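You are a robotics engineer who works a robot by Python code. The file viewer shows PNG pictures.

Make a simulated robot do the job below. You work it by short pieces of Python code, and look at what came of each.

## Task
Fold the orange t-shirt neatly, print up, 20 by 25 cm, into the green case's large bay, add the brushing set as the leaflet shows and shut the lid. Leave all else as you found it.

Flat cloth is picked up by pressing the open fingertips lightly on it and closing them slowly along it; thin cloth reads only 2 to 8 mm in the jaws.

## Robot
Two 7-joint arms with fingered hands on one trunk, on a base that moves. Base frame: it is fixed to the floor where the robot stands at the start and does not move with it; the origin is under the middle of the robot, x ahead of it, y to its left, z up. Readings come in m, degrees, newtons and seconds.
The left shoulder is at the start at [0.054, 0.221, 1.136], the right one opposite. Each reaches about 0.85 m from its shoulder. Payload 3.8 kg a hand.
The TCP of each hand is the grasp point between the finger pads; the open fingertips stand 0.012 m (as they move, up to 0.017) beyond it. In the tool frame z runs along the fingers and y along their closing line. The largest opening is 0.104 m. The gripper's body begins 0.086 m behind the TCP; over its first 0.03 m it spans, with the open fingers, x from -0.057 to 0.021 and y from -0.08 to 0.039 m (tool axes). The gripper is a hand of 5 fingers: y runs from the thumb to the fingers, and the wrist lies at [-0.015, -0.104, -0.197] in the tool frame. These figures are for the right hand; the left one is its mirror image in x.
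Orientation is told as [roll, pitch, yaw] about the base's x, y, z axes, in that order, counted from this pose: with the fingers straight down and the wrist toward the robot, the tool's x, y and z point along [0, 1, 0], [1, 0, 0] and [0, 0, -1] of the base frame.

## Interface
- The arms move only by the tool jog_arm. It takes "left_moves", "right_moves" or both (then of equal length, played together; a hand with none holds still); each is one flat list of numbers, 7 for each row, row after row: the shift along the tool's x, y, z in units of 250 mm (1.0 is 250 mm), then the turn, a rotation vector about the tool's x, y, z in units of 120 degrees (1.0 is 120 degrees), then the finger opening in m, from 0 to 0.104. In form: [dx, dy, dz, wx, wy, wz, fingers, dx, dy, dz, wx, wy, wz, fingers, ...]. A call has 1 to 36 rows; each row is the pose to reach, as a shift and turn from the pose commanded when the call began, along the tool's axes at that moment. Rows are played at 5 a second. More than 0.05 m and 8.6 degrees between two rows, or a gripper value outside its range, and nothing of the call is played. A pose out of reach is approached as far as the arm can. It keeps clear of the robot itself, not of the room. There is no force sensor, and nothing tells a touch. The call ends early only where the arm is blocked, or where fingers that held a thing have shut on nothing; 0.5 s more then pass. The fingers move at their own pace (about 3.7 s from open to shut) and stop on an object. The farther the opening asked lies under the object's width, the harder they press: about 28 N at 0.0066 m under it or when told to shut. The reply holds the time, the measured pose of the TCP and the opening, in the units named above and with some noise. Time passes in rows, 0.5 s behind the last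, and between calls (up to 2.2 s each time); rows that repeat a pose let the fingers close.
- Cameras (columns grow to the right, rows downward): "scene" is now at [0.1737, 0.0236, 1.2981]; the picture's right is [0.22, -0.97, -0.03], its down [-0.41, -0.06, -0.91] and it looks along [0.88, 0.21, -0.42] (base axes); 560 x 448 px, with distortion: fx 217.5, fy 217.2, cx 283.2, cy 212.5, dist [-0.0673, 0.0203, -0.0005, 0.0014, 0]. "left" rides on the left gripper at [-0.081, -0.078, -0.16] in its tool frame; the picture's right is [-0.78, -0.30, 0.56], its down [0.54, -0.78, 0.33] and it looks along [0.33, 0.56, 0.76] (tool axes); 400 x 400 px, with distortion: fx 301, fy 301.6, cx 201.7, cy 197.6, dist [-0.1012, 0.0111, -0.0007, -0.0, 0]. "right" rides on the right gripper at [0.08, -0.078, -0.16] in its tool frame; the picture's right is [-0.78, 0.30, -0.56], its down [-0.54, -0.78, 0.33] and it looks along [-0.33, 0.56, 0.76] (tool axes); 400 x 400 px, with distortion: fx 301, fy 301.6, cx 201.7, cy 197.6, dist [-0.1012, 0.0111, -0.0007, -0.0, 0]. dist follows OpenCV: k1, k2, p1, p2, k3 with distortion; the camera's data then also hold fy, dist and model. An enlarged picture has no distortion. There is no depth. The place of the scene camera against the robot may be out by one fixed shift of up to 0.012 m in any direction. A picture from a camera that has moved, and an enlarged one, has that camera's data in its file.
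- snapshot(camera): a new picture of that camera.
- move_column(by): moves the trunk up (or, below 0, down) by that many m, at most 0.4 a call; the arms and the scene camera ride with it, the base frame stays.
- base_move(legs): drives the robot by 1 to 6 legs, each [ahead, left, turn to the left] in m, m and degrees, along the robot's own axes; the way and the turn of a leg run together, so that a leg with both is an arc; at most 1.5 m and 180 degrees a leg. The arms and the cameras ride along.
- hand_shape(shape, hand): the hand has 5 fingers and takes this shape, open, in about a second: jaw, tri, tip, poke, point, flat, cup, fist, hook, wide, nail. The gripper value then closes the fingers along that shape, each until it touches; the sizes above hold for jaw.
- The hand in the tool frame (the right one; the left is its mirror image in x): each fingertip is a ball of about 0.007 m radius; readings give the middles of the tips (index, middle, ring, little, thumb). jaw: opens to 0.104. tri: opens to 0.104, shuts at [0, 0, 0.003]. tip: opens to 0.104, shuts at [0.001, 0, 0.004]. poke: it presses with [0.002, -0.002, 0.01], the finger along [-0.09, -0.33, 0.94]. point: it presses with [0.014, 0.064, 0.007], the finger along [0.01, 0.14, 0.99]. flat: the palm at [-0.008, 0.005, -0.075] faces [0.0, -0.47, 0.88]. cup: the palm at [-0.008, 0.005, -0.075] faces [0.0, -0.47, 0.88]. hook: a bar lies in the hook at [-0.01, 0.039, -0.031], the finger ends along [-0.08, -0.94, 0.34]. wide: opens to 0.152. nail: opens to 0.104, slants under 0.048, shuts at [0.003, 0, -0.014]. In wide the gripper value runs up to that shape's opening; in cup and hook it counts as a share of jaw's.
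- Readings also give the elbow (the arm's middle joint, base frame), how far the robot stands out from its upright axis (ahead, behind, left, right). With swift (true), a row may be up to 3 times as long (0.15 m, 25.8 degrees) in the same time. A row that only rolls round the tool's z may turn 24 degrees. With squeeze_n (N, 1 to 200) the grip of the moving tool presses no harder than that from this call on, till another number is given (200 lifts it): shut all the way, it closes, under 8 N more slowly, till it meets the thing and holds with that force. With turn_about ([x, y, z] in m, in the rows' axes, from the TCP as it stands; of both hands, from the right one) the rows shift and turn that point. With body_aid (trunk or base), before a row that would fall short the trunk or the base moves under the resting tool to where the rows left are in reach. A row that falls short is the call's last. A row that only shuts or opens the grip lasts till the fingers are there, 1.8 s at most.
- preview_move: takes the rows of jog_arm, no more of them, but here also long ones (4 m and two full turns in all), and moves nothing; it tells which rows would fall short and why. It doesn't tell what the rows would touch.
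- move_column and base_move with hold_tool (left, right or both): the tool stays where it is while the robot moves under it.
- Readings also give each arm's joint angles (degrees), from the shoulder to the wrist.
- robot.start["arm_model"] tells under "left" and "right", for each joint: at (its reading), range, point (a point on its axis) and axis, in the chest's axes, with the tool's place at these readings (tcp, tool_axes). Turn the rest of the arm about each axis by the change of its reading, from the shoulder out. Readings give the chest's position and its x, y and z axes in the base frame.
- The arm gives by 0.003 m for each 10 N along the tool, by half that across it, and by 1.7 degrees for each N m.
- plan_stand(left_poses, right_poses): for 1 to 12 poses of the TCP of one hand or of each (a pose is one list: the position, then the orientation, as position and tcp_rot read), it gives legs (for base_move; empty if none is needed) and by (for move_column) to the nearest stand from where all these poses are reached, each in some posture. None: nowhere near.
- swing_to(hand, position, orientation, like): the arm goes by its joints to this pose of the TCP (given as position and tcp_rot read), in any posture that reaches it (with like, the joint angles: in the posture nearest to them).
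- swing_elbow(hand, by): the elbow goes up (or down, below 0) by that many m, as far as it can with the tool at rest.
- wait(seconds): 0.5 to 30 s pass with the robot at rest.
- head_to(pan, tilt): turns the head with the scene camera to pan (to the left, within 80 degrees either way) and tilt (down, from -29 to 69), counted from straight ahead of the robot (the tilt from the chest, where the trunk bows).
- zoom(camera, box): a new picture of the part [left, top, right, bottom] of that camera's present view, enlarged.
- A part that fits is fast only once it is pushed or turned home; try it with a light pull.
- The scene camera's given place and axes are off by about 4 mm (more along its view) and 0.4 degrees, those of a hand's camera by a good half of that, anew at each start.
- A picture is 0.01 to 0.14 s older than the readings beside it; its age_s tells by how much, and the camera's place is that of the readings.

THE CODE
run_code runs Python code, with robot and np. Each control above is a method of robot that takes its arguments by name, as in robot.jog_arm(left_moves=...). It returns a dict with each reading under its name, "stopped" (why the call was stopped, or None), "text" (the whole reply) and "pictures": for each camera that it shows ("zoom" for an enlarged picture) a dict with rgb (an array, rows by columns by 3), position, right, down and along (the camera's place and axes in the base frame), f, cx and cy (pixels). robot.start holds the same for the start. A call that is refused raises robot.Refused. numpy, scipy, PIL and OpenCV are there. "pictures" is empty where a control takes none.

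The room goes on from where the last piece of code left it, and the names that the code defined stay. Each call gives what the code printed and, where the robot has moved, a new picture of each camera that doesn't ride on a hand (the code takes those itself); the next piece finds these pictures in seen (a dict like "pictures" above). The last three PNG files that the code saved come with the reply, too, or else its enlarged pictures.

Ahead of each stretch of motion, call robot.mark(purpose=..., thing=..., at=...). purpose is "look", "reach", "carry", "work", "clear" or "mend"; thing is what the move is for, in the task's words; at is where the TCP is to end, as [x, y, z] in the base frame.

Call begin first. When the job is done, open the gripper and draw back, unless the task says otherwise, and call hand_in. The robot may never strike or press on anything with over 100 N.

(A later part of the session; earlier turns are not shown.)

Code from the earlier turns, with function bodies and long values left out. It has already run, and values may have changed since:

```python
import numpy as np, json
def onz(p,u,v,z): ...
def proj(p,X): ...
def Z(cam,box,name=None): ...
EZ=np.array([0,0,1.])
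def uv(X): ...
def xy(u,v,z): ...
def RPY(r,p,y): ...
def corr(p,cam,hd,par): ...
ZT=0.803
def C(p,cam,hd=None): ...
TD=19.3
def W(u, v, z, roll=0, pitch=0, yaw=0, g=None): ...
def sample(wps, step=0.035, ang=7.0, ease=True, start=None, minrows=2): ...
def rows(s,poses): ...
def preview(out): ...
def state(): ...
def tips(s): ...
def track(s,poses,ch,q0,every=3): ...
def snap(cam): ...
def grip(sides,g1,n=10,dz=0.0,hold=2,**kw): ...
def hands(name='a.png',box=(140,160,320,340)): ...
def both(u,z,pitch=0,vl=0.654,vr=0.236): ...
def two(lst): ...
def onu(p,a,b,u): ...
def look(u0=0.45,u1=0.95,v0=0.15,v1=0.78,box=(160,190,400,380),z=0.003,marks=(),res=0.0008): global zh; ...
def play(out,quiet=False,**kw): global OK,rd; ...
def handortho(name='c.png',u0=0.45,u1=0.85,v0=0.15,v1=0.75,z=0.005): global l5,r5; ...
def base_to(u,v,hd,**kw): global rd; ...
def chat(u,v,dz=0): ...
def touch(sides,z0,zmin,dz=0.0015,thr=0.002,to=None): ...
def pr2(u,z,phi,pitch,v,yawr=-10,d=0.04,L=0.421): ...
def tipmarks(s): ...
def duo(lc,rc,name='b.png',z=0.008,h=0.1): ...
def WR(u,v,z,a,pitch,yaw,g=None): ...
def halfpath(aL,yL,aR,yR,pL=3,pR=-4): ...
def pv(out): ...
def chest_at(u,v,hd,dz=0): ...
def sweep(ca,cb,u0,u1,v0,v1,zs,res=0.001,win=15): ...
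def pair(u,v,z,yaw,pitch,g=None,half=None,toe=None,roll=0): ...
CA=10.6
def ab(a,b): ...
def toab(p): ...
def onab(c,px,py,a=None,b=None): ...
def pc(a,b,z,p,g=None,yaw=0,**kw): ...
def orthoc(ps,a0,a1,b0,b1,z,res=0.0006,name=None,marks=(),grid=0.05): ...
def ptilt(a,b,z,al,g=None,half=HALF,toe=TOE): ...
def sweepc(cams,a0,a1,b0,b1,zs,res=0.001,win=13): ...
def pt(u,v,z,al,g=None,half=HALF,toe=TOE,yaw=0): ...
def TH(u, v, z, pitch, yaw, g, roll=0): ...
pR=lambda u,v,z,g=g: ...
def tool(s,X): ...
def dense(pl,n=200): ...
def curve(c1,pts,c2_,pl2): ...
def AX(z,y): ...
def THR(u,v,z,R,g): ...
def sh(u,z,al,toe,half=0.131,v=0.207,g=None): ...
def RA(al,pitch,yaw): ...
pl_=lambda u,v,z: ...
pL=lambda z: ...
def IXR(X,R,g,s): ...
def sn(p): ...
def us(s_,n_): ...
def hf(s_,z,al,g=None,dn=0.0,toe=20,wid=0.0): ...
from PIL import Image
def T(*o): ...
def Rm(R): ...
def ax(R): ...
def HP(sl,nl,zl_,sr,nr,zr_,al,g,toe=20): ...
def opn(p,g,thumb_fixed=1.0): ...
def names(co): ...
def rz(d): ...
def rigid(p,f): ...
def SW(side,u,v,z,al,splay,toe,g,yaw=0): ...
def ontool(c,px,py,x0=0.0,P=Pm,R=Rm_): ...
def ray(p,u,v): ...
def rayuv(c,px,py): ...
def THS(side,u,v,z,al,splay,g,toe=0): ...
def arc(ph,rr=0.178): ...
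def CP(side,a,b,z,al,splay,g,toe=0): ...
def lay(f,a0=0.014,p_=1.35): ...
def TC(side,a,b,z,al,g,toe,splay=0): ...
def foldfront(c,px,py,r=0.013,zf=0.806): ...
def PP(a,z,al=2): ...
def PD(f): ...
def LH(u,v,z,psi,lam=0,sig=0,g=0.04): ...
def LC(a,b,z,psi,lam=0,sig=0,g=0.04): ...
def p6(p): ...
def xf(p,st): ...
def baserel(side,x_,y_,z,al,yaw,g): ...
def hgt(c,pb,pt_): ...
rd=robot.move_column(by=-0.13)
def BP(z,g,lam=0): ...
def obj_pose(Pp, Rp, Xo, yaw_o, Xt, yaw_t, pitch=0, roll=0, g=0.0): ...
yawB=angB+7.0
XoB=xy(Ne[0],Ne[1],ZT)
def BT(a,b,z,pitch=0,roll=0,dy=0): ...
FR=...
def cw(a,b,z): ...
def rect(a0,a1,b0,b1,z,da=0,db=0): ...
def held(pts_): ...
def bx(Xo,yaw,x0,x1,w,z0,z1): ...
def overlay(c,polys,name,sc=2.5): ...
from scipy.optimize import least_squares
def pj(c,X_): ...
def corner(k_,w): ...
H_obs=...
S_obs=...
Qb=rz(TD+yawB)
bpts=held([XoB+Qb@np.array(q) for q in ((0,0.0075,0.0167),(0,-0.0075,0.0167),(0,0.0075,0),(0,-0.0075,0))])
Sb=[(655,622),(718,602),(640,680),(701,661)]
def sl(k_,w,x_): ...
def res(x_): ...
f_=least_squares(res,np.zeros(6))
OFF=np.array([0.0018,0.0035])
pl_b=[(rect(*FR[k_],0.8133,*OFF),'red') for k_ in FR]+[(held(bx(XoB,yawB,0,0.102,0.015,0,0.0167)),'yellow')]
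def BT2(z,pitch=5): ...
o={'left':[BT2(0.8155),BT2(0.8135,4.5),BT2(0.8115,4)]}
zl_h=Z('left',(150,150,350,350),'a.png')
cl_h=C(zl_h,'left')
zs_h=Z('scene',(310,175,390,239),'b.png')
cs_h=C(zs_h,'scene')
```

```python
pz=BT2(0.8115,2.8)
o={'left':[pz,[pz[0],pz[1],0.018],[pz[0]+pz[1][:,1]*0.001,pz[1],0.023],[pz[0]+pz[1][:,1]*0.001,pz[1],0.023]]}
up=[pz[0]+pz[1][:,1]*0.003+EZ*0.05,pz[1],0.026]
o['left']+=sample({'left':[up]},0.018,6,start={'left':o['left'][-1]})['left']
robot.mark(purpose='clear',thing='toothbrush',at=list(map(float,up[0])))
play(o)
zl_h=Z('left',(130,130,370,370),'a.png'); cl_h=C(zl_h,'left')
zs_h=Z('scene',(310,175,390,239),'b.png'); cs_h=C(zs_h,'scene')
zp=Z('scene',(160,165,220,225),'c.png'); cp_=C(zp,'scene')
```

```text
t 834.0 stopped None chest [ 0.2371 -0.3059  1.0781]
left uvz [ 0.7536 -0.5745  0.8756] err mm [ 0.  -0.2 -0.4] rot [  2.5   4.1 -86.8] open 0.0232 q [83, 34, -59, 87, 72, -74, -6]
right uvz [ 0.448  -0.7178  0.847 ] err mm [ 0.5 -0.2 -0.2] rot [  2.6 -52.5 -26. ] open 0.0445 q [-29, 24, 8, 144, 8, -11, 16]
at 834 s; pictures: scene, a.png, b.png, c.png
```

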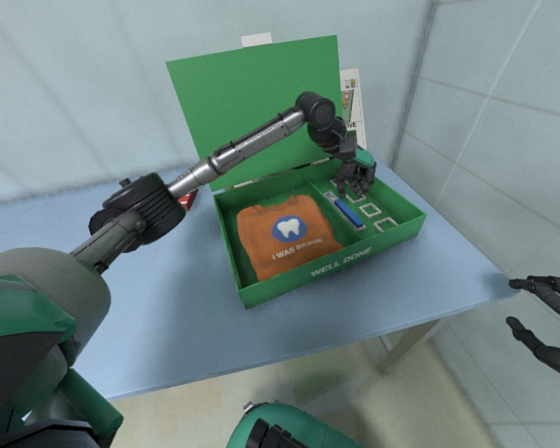

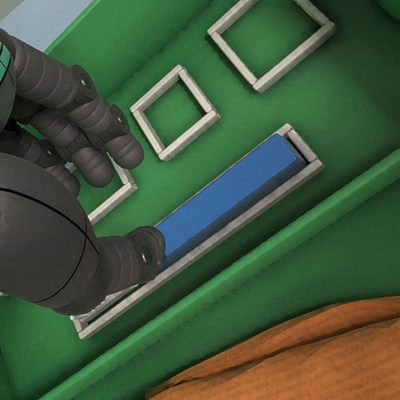

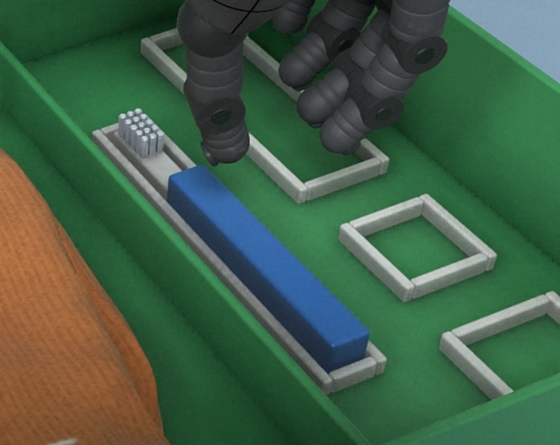

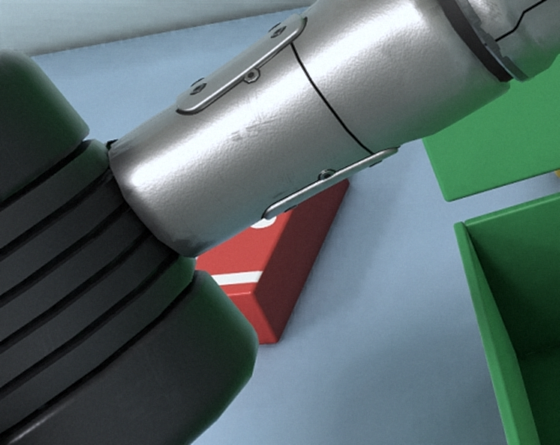

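```python
PC=np.array([0.955,-0.139]); angP=-9.6
def dirv(d): return np.array([np.cos(np.radians(d)),np.sin(np.radians(d))])
G1=PC-0.010*dirv(angP)
def P1(z,g): return LH(G1[0],G1[1],z,angP-90,0,-11,g)
go=[LC(0.133,0.29,0.92,-96,-2,-3,0.03),LC(0.14,0.12,0.94,-100,0,-5,0.045),LH(0.77,-0.15,0.93,-97,0,-8,0.052),LH(0.90,-0.125,0.89,-99,0,-11,0.052),P1(0.865,0.052)]
for end,uu,vv in ((-175,0.80,-0.10),(-165,0.80,-0.10),(-175,0.76,-0.10)):
    seq=go+[P1(0.819,0.05),P1(0.84,0),LH(0.88,-0.12,0.845,-130,0,-11,0),LH(uu,vv,0.819,end,0,-11,0),LH(uu,vv,0.88,end,0,-11,0.05),LH(uu,vv,0.885,end+60,0,-5,0.05),LH(uu,vv,0.885,end+120,5,0,0.05),LH(uu,vv,0.87,end+180,10,0,0.05),LH(uu,vv,0.822,end+180,10,0,0.05),LH(uu-0.03,vv-0.03,0.93,end+150,10,0,0),LC(0.18,0.15,0.94,-70,10,0,0),LC(0.205,0.359,0.9,-90,10,0,0),LC(0.205,0.359,0.828,-90,10,0,0)]
    o=sample({'left':seq},0.09,22,ease=False)
    print(end,uu,len(o['left']),pv(o)[:420])
```

```text
-175 0.8 76 every row is in reach
-165 0.8 75 every row is in reach
-175 0.76 76 left hand would fall short: row 26, 27, 28, 29, 30 (row 26: joint 4 at its end (1 is at the shoulder); short by 0.035 m and 15.0 degrees; another posture of the arm reaches the last pose; with body_aid the robot looks for a place from which the rows are in reach)
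at 834 s; pictures: scene
```

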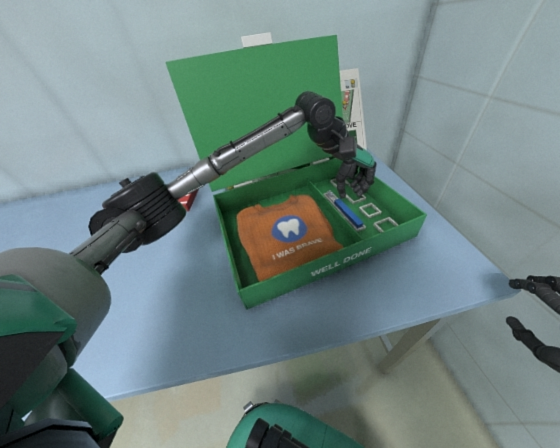

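```python
o=sample({'left':go},0.036,6)
t=pv(o); print(t[:300],len(o['left']))
robot.mark(purpose='reach',thing='toothpaste',at=list(map(float,P1(0.819,0)[0])))
play(o); print(np.round(uv(np.array(rd['left_elbow'])),3))
l=snap('left'); cl9=C(l,'left'); Image.fromarray(l['rgb']).resize((1000,1000),Image.LANCZOS).save('a.png')
zs_h=Z('scene',(130,130,240,230),'b.png'); cs_h=C(zs_h,'scene')
```

```text
every row is in reach 21
t 838.6 stopped None chest [ 0.237  -0.3056  1.0791]
left uvz [ 0.9453 -0.1377  0.8644] err mm [ 0.2 -0.3 -0.6] rot [ 11.    0.  -99.8] open 0.05 q [74, 81, -56, 65, 120, -78, -88]
right uvz [ 0.4482 -0.7178  0.8471] err mm [ 0.6 -0.1 -0.1] rot [  2.6 -52.5 -26. ] open 0.0445 q [-29, 24, 8, 144, 8, -10, 16]
[0.619 0.043 1.05 ]
at 839 s; pictures: scene, a.png, b.png
```

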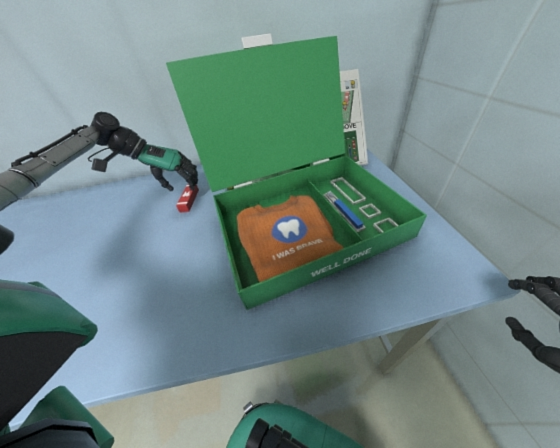

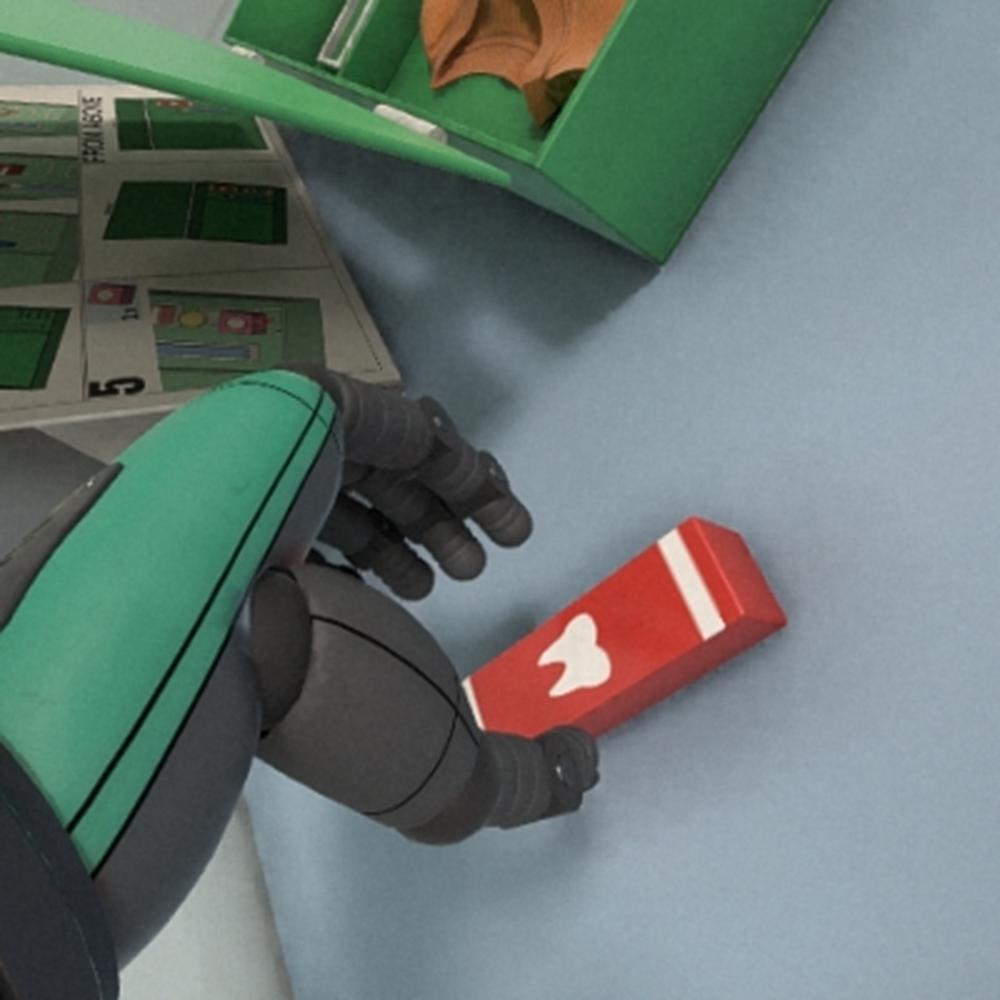

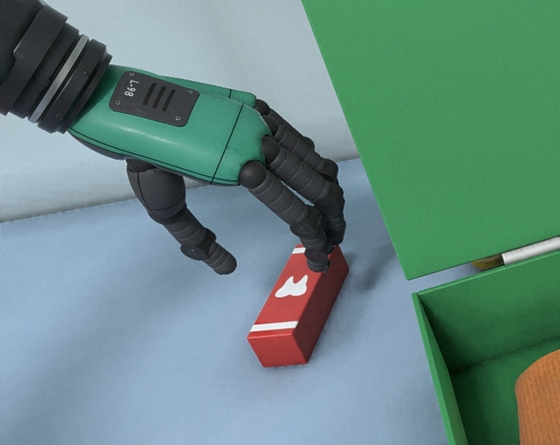

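```python
zz=Z('left',(0,25,165,190)); Image.fromarray(zz['rgb']).rotate(-90).resize((1000,1000),Image.LANCZOS).save('a.png')
for nm,(q,z_) in dict(nr=((694,517),0.830),nl=((745,618),0.830),bl=((788,622),ZT),br=((738,532),ZT),er=((466,676),0.830),el=((590,722),0.830)).items():
    p=np.array(uv(onz(cl9,q[0]/2.5-0.5,q[1]/2.5-0.5,z_))); d_=p[:2]-PC; print(nm,np.round([d_@dirv(angP),d_@dirv(angP+90)],4))
```

```text
nr [-0.052  -0.0163]
nl [-0.0514  0.0147]
bl [-0.0517  0.0128]
br [-0.0517 -0.0179]
er [ 0.0437 -0.019 ]
el [0.0034 0.0162]
at 839 s; pictures: a.png
```

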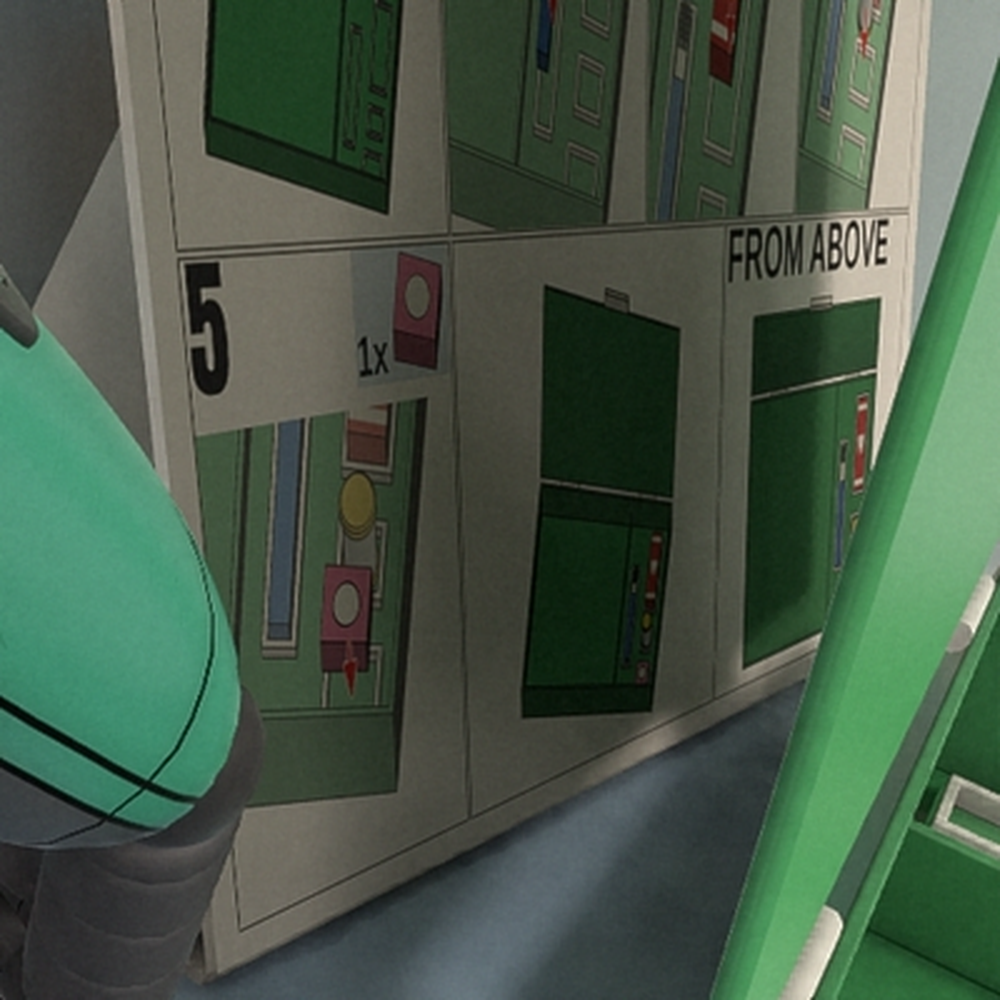

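```python
PC=PC+0.002*dirv(angP)-0.0015*dirv(angP+90); G1=PC-0.011*dirv(angP)
o=sample({'left':[P1(0.8195,0.05)]},0.014,6); o['left']+=[P1(0.8195,0.02)]*4
play(o,squeeze_n=6); print(tips('left'))
zl_g=Z('left',(150,150,370,370),'a.png'); cl_g=C(zl_g,'left')
```

```text
t 841.6 stopped None chest [ 0.2369 -0.3055  1.0791]
left uvz [ 0.9462 -0.1391  0.8196] err mm [ 0.3 -0.1  0.1] rot [ 11.1   0.  -99.7] open 0.0255 q [69, 80, -57, 64, 122, -73, -92]
right uvz [ 0.4481 -0.7176  0.8471] err mm [ 0.5  0.  -0.1] rot [  2.6 -52.5 -26. ] open 0.0445 q [-29, 24, 8, 144, 8, -10, 16]
[[ 0.9376 -0.1586  0.8143]
 [ 0.9545 -0.1603  0.8173]
 [ 0.9709 -0.1637  0.824 ]
 [ 0.9822 -0.1616  0.8391]
 [ 0.9504 -0.1167  0.8167]]
at 842 s; pictures: scene, a.png
```

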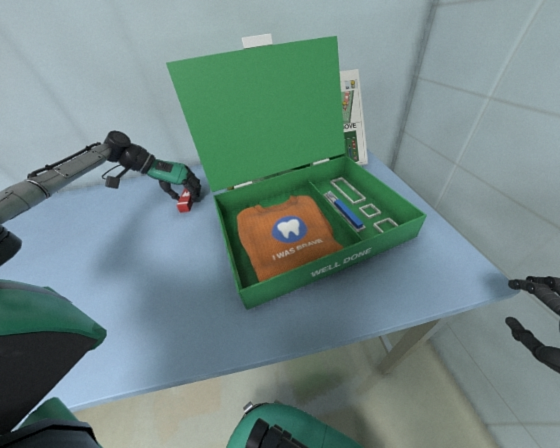

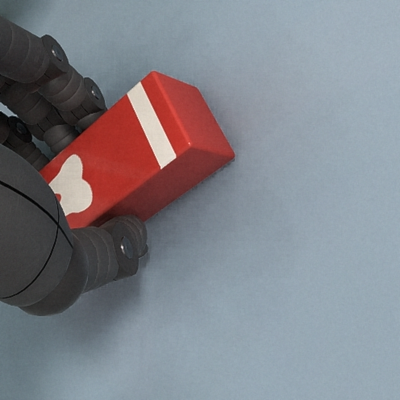

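```python
wp=[LH(0.94,-0.135,0.838,-102,0,-11,0.02),LH(0.885,-0.115,0.842,-135,0,-11,0.02),LH(0.842,-0.10,0.832,-169,0,-11,0.02),LH(0.84,-0.10,0.8192,-172,0,-11,0.02)]
o=sample({'left':wp},0.02,7)
t=pv(o); print(t[:300],len(o['left']))
if 'every row' in t:
    robot.mark(purpose='carry',thing='toothpaste (turn it end for end, first part)',at=list(map(float,wp[-1][0])))
    play(o); print(np.round(uv(np.array(rd['left_elbow'])),3))
    zl_g=Z('left',(150,150,370,370),'a.png'); cl_g=C(zl_g,'left')
```

```text
every row is in reach 14
t 844.8 stopped None chest [ 0.2369 -0.3056  1.0791]
left uvz [ 0.8403 -0.0993  0.8193] err mm [0.3 0.7 0.1] rot [  11.1   -0.3 -171.9] open 0.0258 q [68, 78, -55, 66, 112, -114, -148]
right uvz [ 0.4481 -0.7177  0.8471] err mm [ 0.5 -0.1 -0.1] rot [  2.6 -52.5 -26. ] open 0.0445 q [-29, 24, 8, 144, 8, -10, 16]
[0.626 0.032 1.034]
at 845 s; pictures: scene, a.png
```

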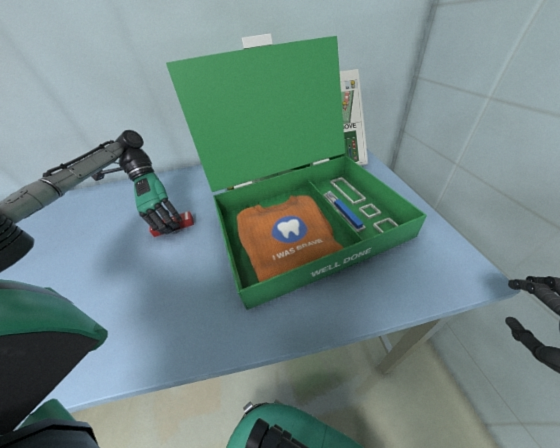

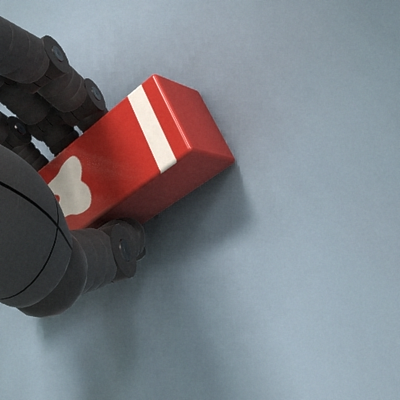

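```python
p0=wp[-1]
o={'left':[[p0[0],p0[1],0.04],[p0[0],p0[1],0.05],[p0[0],p0[1],0.05]]}
w2=[LH(0.84,-0.10,0.862,-168,0,-10,0.05),LH(0.84,-0.105,0.882,-130,2,-7,0.05),LH(0.84,-0.11,0.885,-70,5,-4,0.05)]
o['left']+=sample({'left':w2},0.02,8,start={'left':o['left'][-1]})['left']
t=pv(o); print(t[:300],len(o['left']))
robot.mark(purpose='reach',thing='toothpaste (second grip)',at=list(map(float,xy(0.8426,-0.119,0.822))))
play(o); print(np.round(uv(np.array(rd['left_elbow'])),3))
l=snap('left'); cl_t1=C(l,'left'); Image.fromarray(l['rgb']).resize((1000,1000),Image.LANCZOS).save('a.png')
```

```text
every row is in reach 20
t 850.4 stopped None chest [ 0.2367 -0.3055  1.0789]
left uvz [ 0.8403 -0.1104  0.8851] err mm [ 0.3 -0.4  0.1] rot [  4.1  -4.9 -70. ] open 0.0479 q [81, 113, -74, 104, 129, -52, -57]
right uvz [ 0.4479 -0.7177  0.8472] err mm [ 0.3 -0.   0. ] rot [  2.6 -52.5 -26. ] open 0.0445 q [-29, 24, 8, 144, 8, -10, 16]
[0.496 0.124 1.112]
at 850 s; pictures: scene, a.png
```

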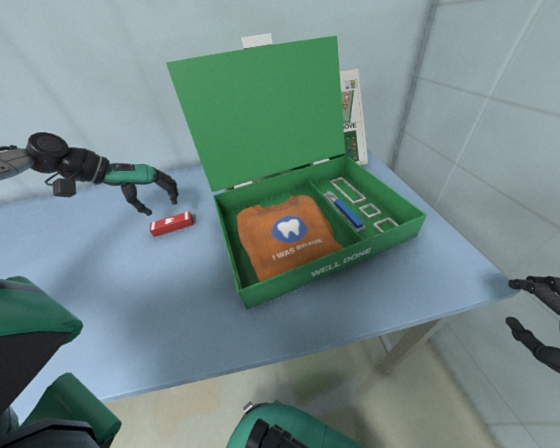

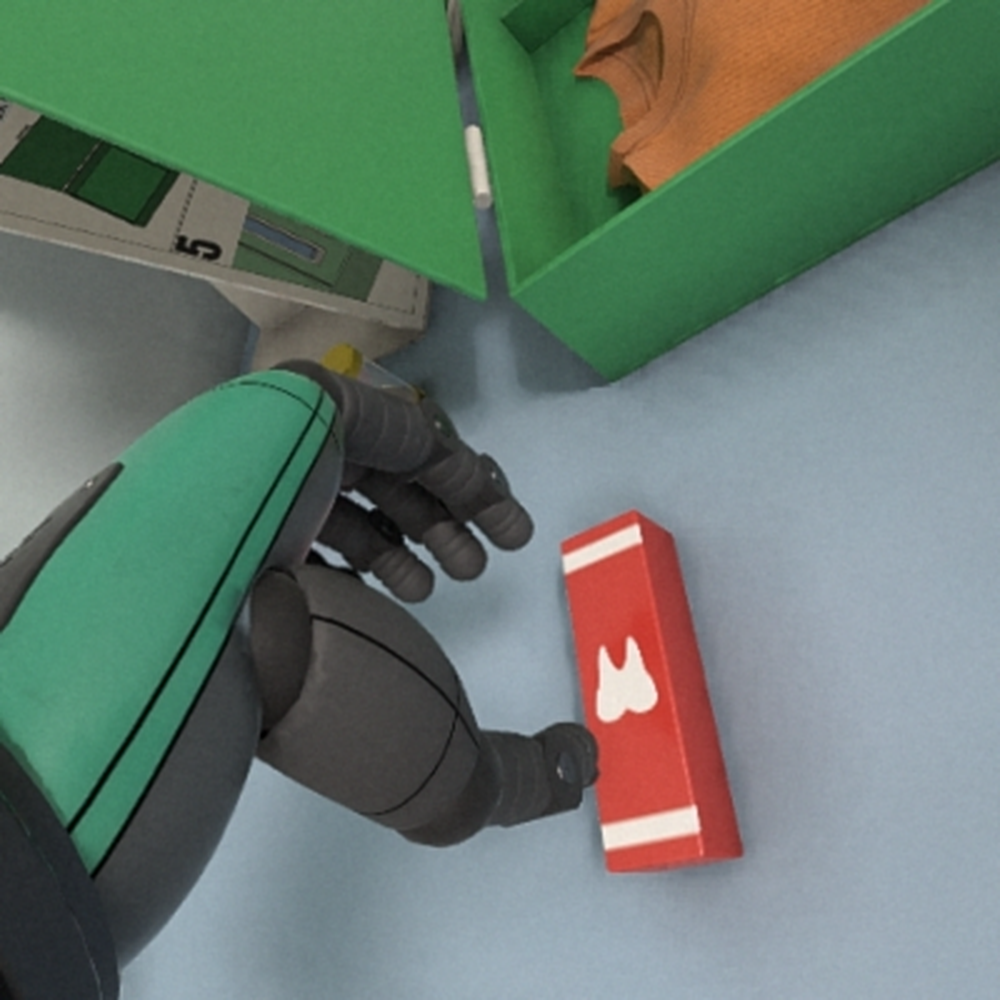

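```python
cs_=[np.array(uv(onz(cl_t1,q[0]/2.5-0.5,q[1]/2.5-0.5,0.830)))[:2] for q in ((636,511),(561,543),(608,871),(703,862))]
print(np.round(cs_,4)); PC2=np.mean(cs_,0); dd_=(cs_[2]+cs_[3])/2-(cs_[0]+cs_[1])/2; angP2=np.degrees(np.arctan2(dd_[1],dd_[0])); print(PC2,angP2,np.linalg.norm(dd_))
print('timer top',np.round(uv(onz(cl_t1,342/2.5,358/2.5,0.857)),3))
G2=PC2-0.008*dirv(angP2)
def P2(z,g,dy=0): return LH(*(G2+dy*dirv(angP2-90)),z,angP2-90,10,0,g)
wp=[LH(0.843,-0.115,0.883,-25,8,-2,0.052),P2(0.868,0.052),P2(0.852,0.052)]
o=sample({'left':wp},0.02,8)
t=pv(o); print(t[:300],len(o['left']))
if 'every row' in t:
    play(o); print(np.round(uv(np.array(rd['left_elbow'])),3),tips('left'))
    l=snap('left'); cl_t2=C(l,'left'); Image.fromarray(l['rgb']).resize((1000,1000),Image.LANCZOS).save('a.png')
```

```text
[[ 0.836  -0.1649]
 [ 0.8664 -0.1609]
 [ 0.8499 -0.0558]
 [ 0.8204 -0.0585]]
[ 0.8432 -0.11  ] 98.63702618101544 0.10697617055782113
timer top [ 0.974 -0.272  0.857]
every row is in reach 13
t 853.3 stopped None chest [ 0.2367 -0.3052  1.0795]
left uvz [ 0.8448 -0.1177  0.8526] err mm [0.4 0.2 0.6] rot [  0.  -10.1   8.5] open 0.0505 q [57, 115, -61, 131, 42, -56, 90]
right uvz [ 0.448  -0.7176  0.8472] err mm [0.4 0.1 0. ] rot [  2.5 -52.5 -26. ] open 0.0445 q [-29, 24, 8, 144, 8, -10, 16]
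[0.51  0.11  1.154] [[ 0.8786 -0.1188  0.8544]
 [ 0.8766 -0.102   0.8545]
 [ 0.8729 -0.0854  0.8586]
 [ 0.8708 -0.0704  0.871 ]
 [ 0.8126 -0.122   0.8438]]
at 853 s; pictures: scene, a.png
```

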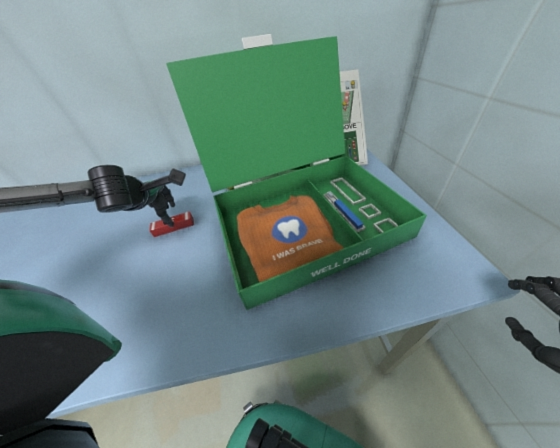

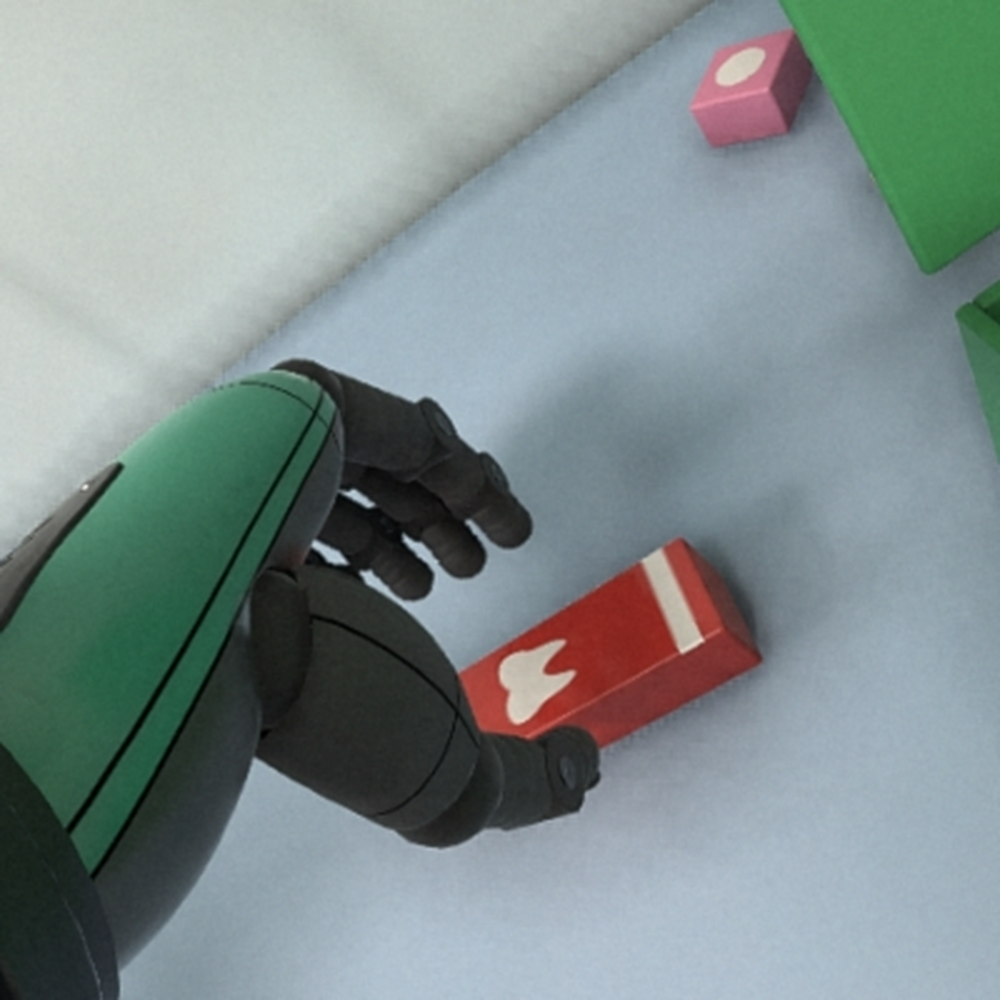

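```python
zf=Z('left',(265,0,335,70),'b.png'); cf1=C(zf,'left')
for nm,(q,z_) in dict(nr=((680,538),0.830),nl=((723,628),0.830),bl=((762,660),ZT),er=((460,672),0.830),el=((530,737),0.830)).items():
    p=np.array(uv(onz(cl_t2,q[0]/2.5-0.5,q[1]/2.5-0.5,z_))); d_=p[:2]-PC2; print(nm,np.round([d_@dirv(angP2),d_@dirv(angP2+90)],4))
o=sample({'left':[P2(0.8232,0.05,-0.0005)]},0.012,6); o['left']+=[P2(0.8232,0.02,-0.0005)]*5
play(o,squeeze_n=6); print(tips('left'))
P_pick=np.array(rd['left_position']); R_pick=RPY(*rd['left_tcp_rot'])
zl_g=Z('left',(150,150,370,370),'a.png'); cl_g=C(zl_g,'left')
```

```text
nr [-0.0503 -0.0166]
nl [-0.0507  0.0129]
bl [-0.0508  0.0121]
er [ 0.0275 -0.0158]
el [0.0088 0.0142]
t 856.3 stopped None chest [ 0.2368 -0.3052  1.0795]
left uvz [ 0.8445 -0.1178  0.823 ] err mm [ 0.6  0.2 -0.2] rot [  0.  -10.1   8.5] open 0.0276 q [56, 113, -65, 130, 36, -55, 95]
right uvz [ 0.4481 -0.7176  0.8471] err mm [ 0.5  0.  -0.1] rot [  2.6 -52.5 -26. ] open 0.0445 q [-29, 24, 8, 144, 8, -10, 16]
[[ 0.8654 -0.1219  0.8222]
 [ 0.863  -0.1037  0.8226]
 [ 0.8596 -0.0885  0.8269]
 [ 0.8504 -0.0741  0.8371]
 [ 0.8229 -0.1222  0.8157]]
at 856 s; pictures: scene, b.png, a.png
```

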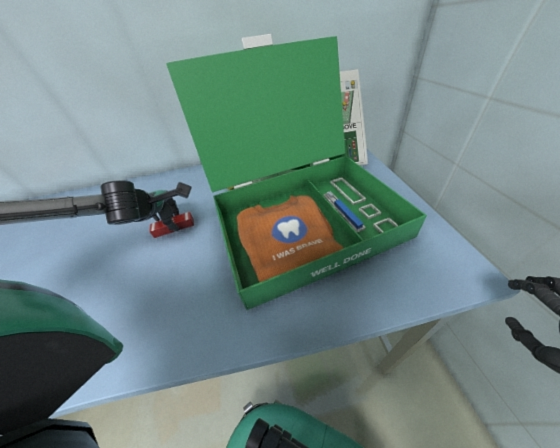

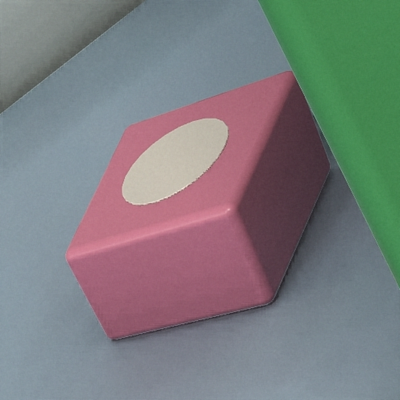

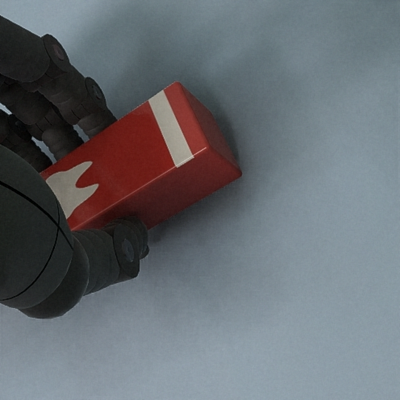

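```python
pp={}
for nm,(q,z_) in dict(nr=((177,81),0.830),nl=((208,147),0.830),bl=((243,174),ZT),er=((42,172),0.830),el=((72,232),0.830),eb=((150,228),ZT)).items():
    p=np.array(uv(onz(cl_g,*q,z_))); d_=p[:2]-PC2; pp[nm]=np.array([d_@dirv(angP2),d_@dirv(angP2+90)]); print(nm,np.round(pp[nm],4))
hf_=hgt(cf1,(274,302),(230,210)); print('floss h',hf_,hgt(cf1,(111,341),(66,257)))
fc=[np.array(uv(onz(cf1,*q,hf_)))[:2] for q in ((66,257),(230,210),(292,70),(126,124))]; print(np.round(fc,4),np.mean(fc,0))
for i in range(4):
    d_=fc[(i+1)%4]-fc[i]; print(round(np.linalg.norm(d_),4),round(np.degrees(np.arctan2(d_[1],d_[0])),1))
robot.mark(purpose='carry',thing='toothpaste (to its slot)',at=list(map(float,cw(0.206,0.361,0.829))))
o=sample({'left':[LH(G2[0]-0.003,G2[1],0.85,angP2-94,10,0,0.02)]},0.01,6)
play(o)
zl_h=Z('left',(150,150,370,370),'a.png'); cl_h=C(zl_h,'left')
```

```text
nr [-0.051  -0.0138]
nl [-0.0518  0.0158]
bl [-0.0522  0.0146]
er [ 0.0125 -0.0117]
el [0.0037 0.0182]
eb [-0.0124  0.016 ]
floss h 0.8250678051300457 0.8250255141333226
[[ 1.0622 -0.2088]
 [ 1.0411 -0.237 ]
 [ 1.0703 -0.2585]
 [ 1.093  -0.2304]] [ 1.0666 -0.2337]
0.0352 -126.8
0.0363 -36.3
0.0361 51.2
0.0376 145.0
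t 857.6 stopped None chest [ 0.2367 -0.3052  1.0795]
left uvz [ 0.8414 -0.1179  0.8501] err mm [ 0.  -0.   0.1] rot [  0.  -10.1   4.6] open 0.0276 q [56, 117, -62, 131, 41, -51, 89]
right uvz [ 0.448  -0.7177  0.8471] err mm [ 0.4 -0.  -0.1] rot [  2.6 -52.5 -26. ] open 0.0445 q [-29, 24, 8, 144, 8, -10, 16]
at 858 s; pictures: scene, a.png
```

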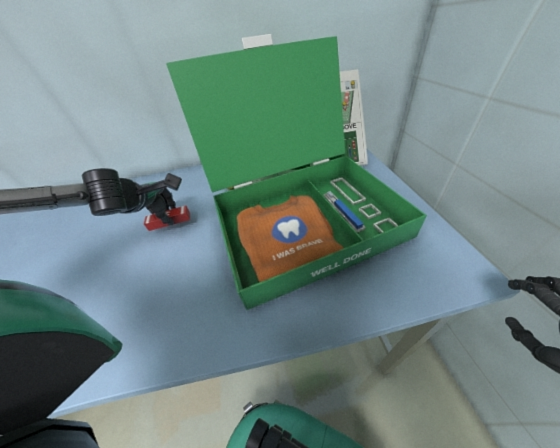

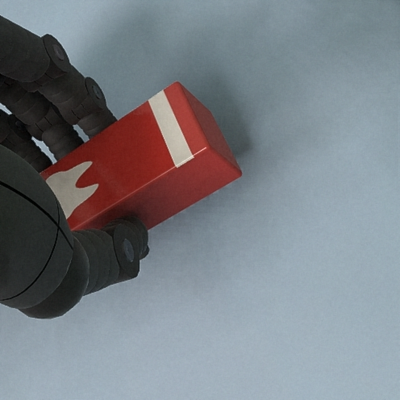

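```python
yawP=angP2+2.2; Np=PC2-0.0515*dirv(angP2)+0.0006*dirv(angP2+90); XoP=xy(Np[0],Np[1],ZT)
def PT(a,b,z,pitch=0,roll=0,dy=0): return obj_pose(P_pick,R_pick,XoP,yawP,cw(a,b,z),CA+dy,pitch,roll,0.02)
wp=[LH(0.82,-0.135,0.905,-12,10,0,0.02),LH(0.785,-0.22,0.935,-42,10,0,0.02),PT(0.135,0.14,0.917,0,0,6),PT(0.155,0.31,0.90,0,0,0),PT(0.160,0.359,0.868,0,0,-0.4),PT(0.160,0.3605,0.836,0,0,-0.4)]
o=sample({'left':wp},0.03,7)
t=pv(o); print(t[:300],len(o['left']))
if 'every row' in t:
    play(o); print(np.round(uv(np.array(rd['left_elbow'])),3)); print([np.round(toab(p),4).tolist() for p in tips('left')])
    zl_h=Z('left',(150,130,370,350)); cl_h=C(zl_h,'left')
    zs_h=Z('scene',(305,140,405,220)); cs_h=C(zs_h,'scene')
    pl_b=[(rect(*FR[k_],0.8125,0.001,0.002),'yellow') for k_ in FR]+[(held(bx(XoP,yawP,0,0.107,0.030,0,0.027)),'cyan')]
    overlay(cl_h,pl_b,'a.png'); overlay(cs_h,pl_b,'b.png',2)
```

```text
every row is in reach 24
t 863.1 stopped None chest [ 0.2369 -0.3051  1.079 ]
left uvz [ 0.835  -0.6146  0.8554] err mm [ 0.2  0.4 -0.6] rot [  0.2 -10.4 -82.1] open 0.0258 q [74, 27, -46, 69, 70, -61, -21]
right uvz [ 0.4479 -0.7175  0.8471] err mm [ 0.4  0.2 -0.1] rot [  2.5 -52.5 -26. ] open 0.0445 q [-29, 24, 8, 144, 8, -10, 16]
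[ 0.663 -0.202  0.957]
[[0.1964, 0.3818, 0.8549], [0.2138, 0.3824, 0.855], [0.2299, 0.3827, 0.8583], [0.2455, 0.377, 0.8697], [0.2047, 0.3402, 0.8481]]
at 863 s; pictures: scene, a.png, b.png
```

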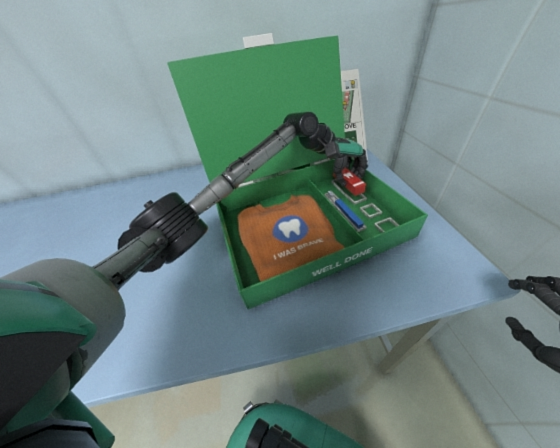

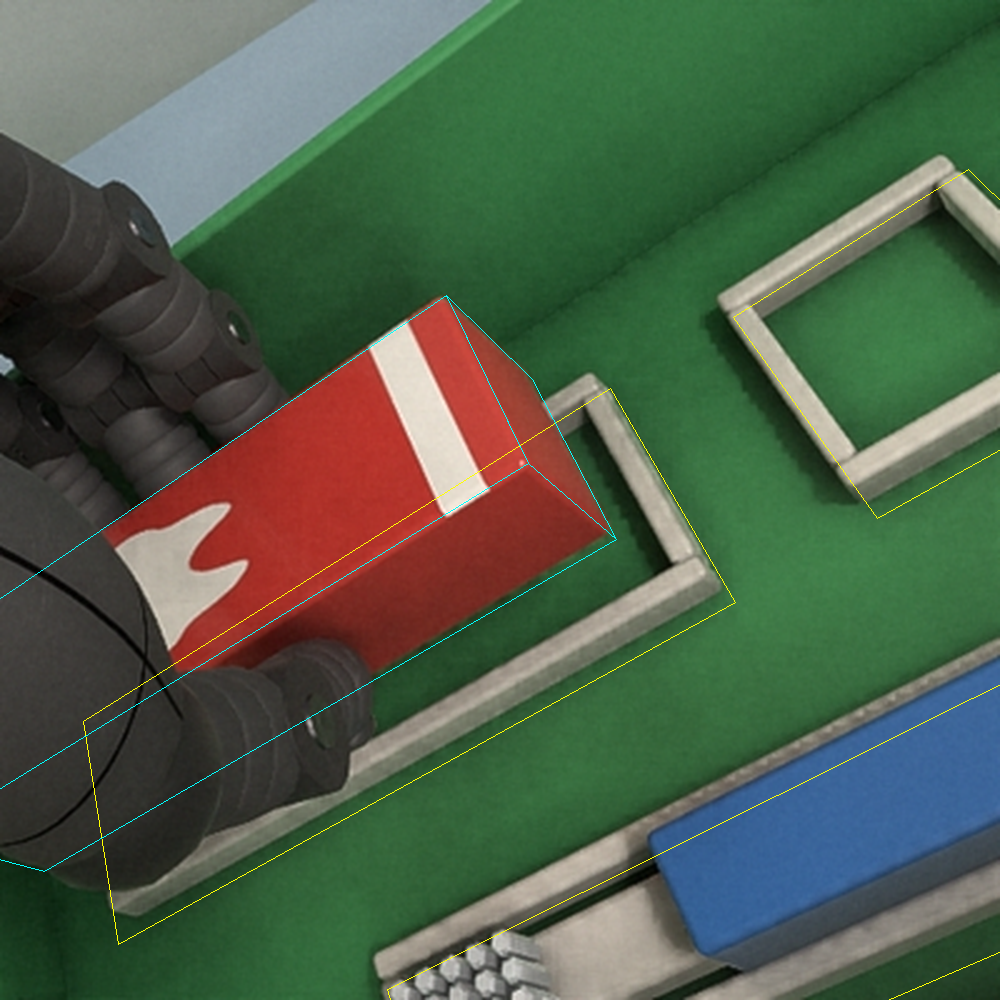

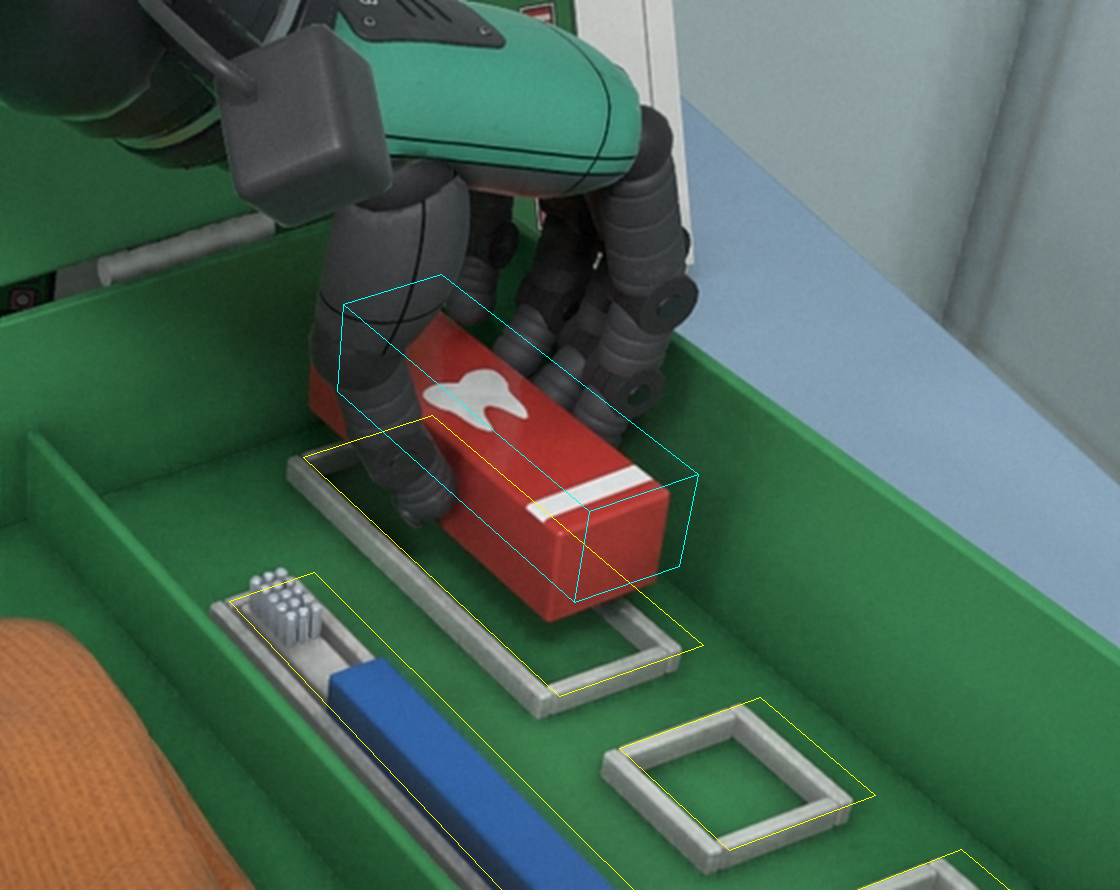

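```python
def fitoff(H_obs,S_obs,bpts,Sb,ref):
    def sl(k_,w,x_):
        a,b=corner(k_,w); a0,b0=ref; th=np.radians(x_[3])
        return cw(a0+(a-a0)+th*(b-b0)+x_[0],b0+(b-b0)-th*(a-a0)+x_[1],0.814+x_[2])
    def res(x_):
        r_1=[(pj(cl_h,sl(k_,w,x_))+0.5)*2.5-q for k_,w,q in H_obs]
        r_2=[(pj(cs_h,sl(k_,w,x_))+0.5)*2+x_[4:6]-q for k_,w,q in S_obs]
        r_3=[((pj(cs_h,X_)+0.5)*2+x_[4:6]-q)*1.5 for X_,q in zip(bpts,Sb)]
        return np.concatenate(r_1+r_2+r_3)
    f_=least_squares(res,np.zeros(6)); print(np.round(f_.x,4)); print(np.round(f_.fun.reshape(-1,2),1).tolist()); return f_.x
Qb=rz(TD+yawP); bpts=held([XoP+Qb@np.array(q) for q in ((0,0.015,0.027),(0,-0.015,0.027),(0,0.015,0),(0,-0.015,0))])
xo=fitoff([('paste','NR',(592,373)),('paste','NL',(712,570)),('paste','FL',(108,897)),('timer','FR',(717,298)),('timer','NR',(945,154)),('timer','FL',(846,470)),('brush','FR',(375,955))],
 [('paste','NL',(540,698)),('paste','NR',(682,648)),('paste','FL',(287,460)),('timer','FL',(603,755)),('timer','FR',(740,703)),('timer','NR',(851,803)),('timer','NL',(708,857)),('brush','FL',(210,605))],
 bpts,[(556,529),(670,490),(547,622),(657,583)],(0.2126,0.359))
print([np.round(toab(uv(X_)),4).tolist() for X_ in bpts])
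```

```text
[  0.0017   0.0078  -0.0007  -0.5603 -31.8909  16.3209]
[[0.8, -6.8], [-1.4, 3.9], [-2.3, 11.6], [-2.7, -2.3], [0.6, -3.6], [4.0, 21.3], [-8.7, -4.6], [4.1, 3.8], [6.4, 3.7], [2.3, 3.3], [0.4, -0.9], [4.9, 0.8], [8.5, -1.6], [4.2, -1.2], [4.5, 0.8], [2.6, -2.0], [-5.7, 1.4], [-6.6, -4.4], [-13.7, -0.7]]
[[0.1603, 0.3451, 0.8622], [0.1601, 0.3751, 0.8623], [0.1604, 0.3453, 0.8352], [0.1602, 0.3753, 0.8353]]
at 863 s; pictures: none, as the robot has not moved
```

```python
def PT2(z,b=0.3655,a=0.1605): return PT(a,b,z,0,0,-0.7)
o=sample({'left':[PT2(0.830),PT2(0.8165)]},0.006,6)
play(o); print(np.round(uv(np.array(rd['left_elbow'])),3))
zl_h=Z('left',(150,130,370,350),'a.png'); cl_h=C(zl_h,'left')
zs_h=Z('scene',(320,160,390,216),'b.png'); cs_h=C(zs_h,'scene')
```

```text
t 864.6 stopped None chest [ 0.2366 -0.3048  1.0791]
left uvz [ 0.837  -0.6199  0.8385] err mm [0.7 0.2 2. ] rot [  0.2 -10.7 -82.1] open 0.026 q [74, 25, -46, 67, 70, -59, -23]
right uvz [ 0.4478 -0.7173  0.8474] err mm [0.2 0.3 0.2] rot [  2.5 -52.6 -26. ] open 0.0445 q [-29, 24, 8, 144, 8, -10, 16]
[ 0.66  -0.207  0.951]
at 865 s; pictures: scene, a.png, b.png
```

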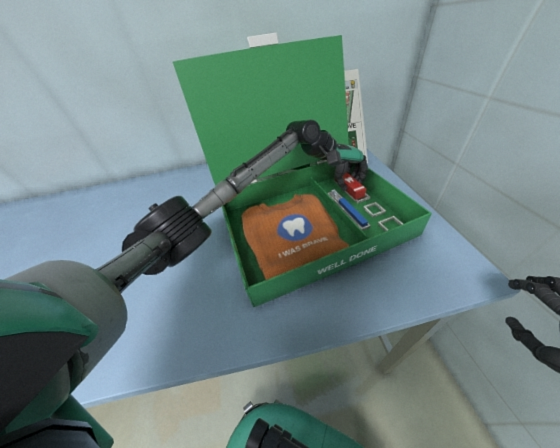

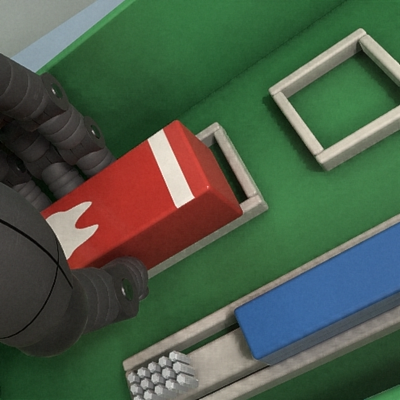

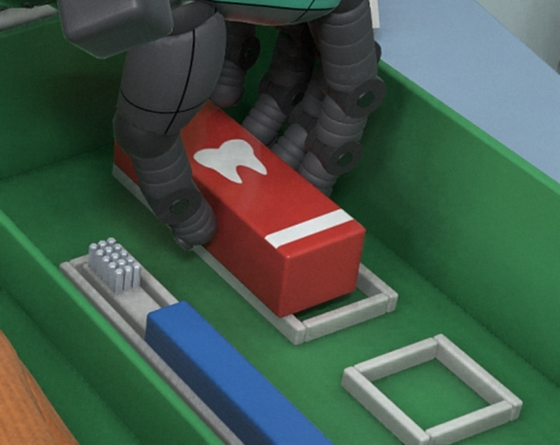

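```python
Z('scene',(335,135,395,183),'a.png')
zs9=Z('scene',(110,130,440,394),'b.png'); cs9=C(zs9,'scene')
l=snap('left'); cl9=C(l,'left'); Image.fromarray(l['rgb']).resize((1000,1000),Image.LANCZOS).save('c.png')
```

```text
at 865 s; pictures: a.png, b.png, c.png
```

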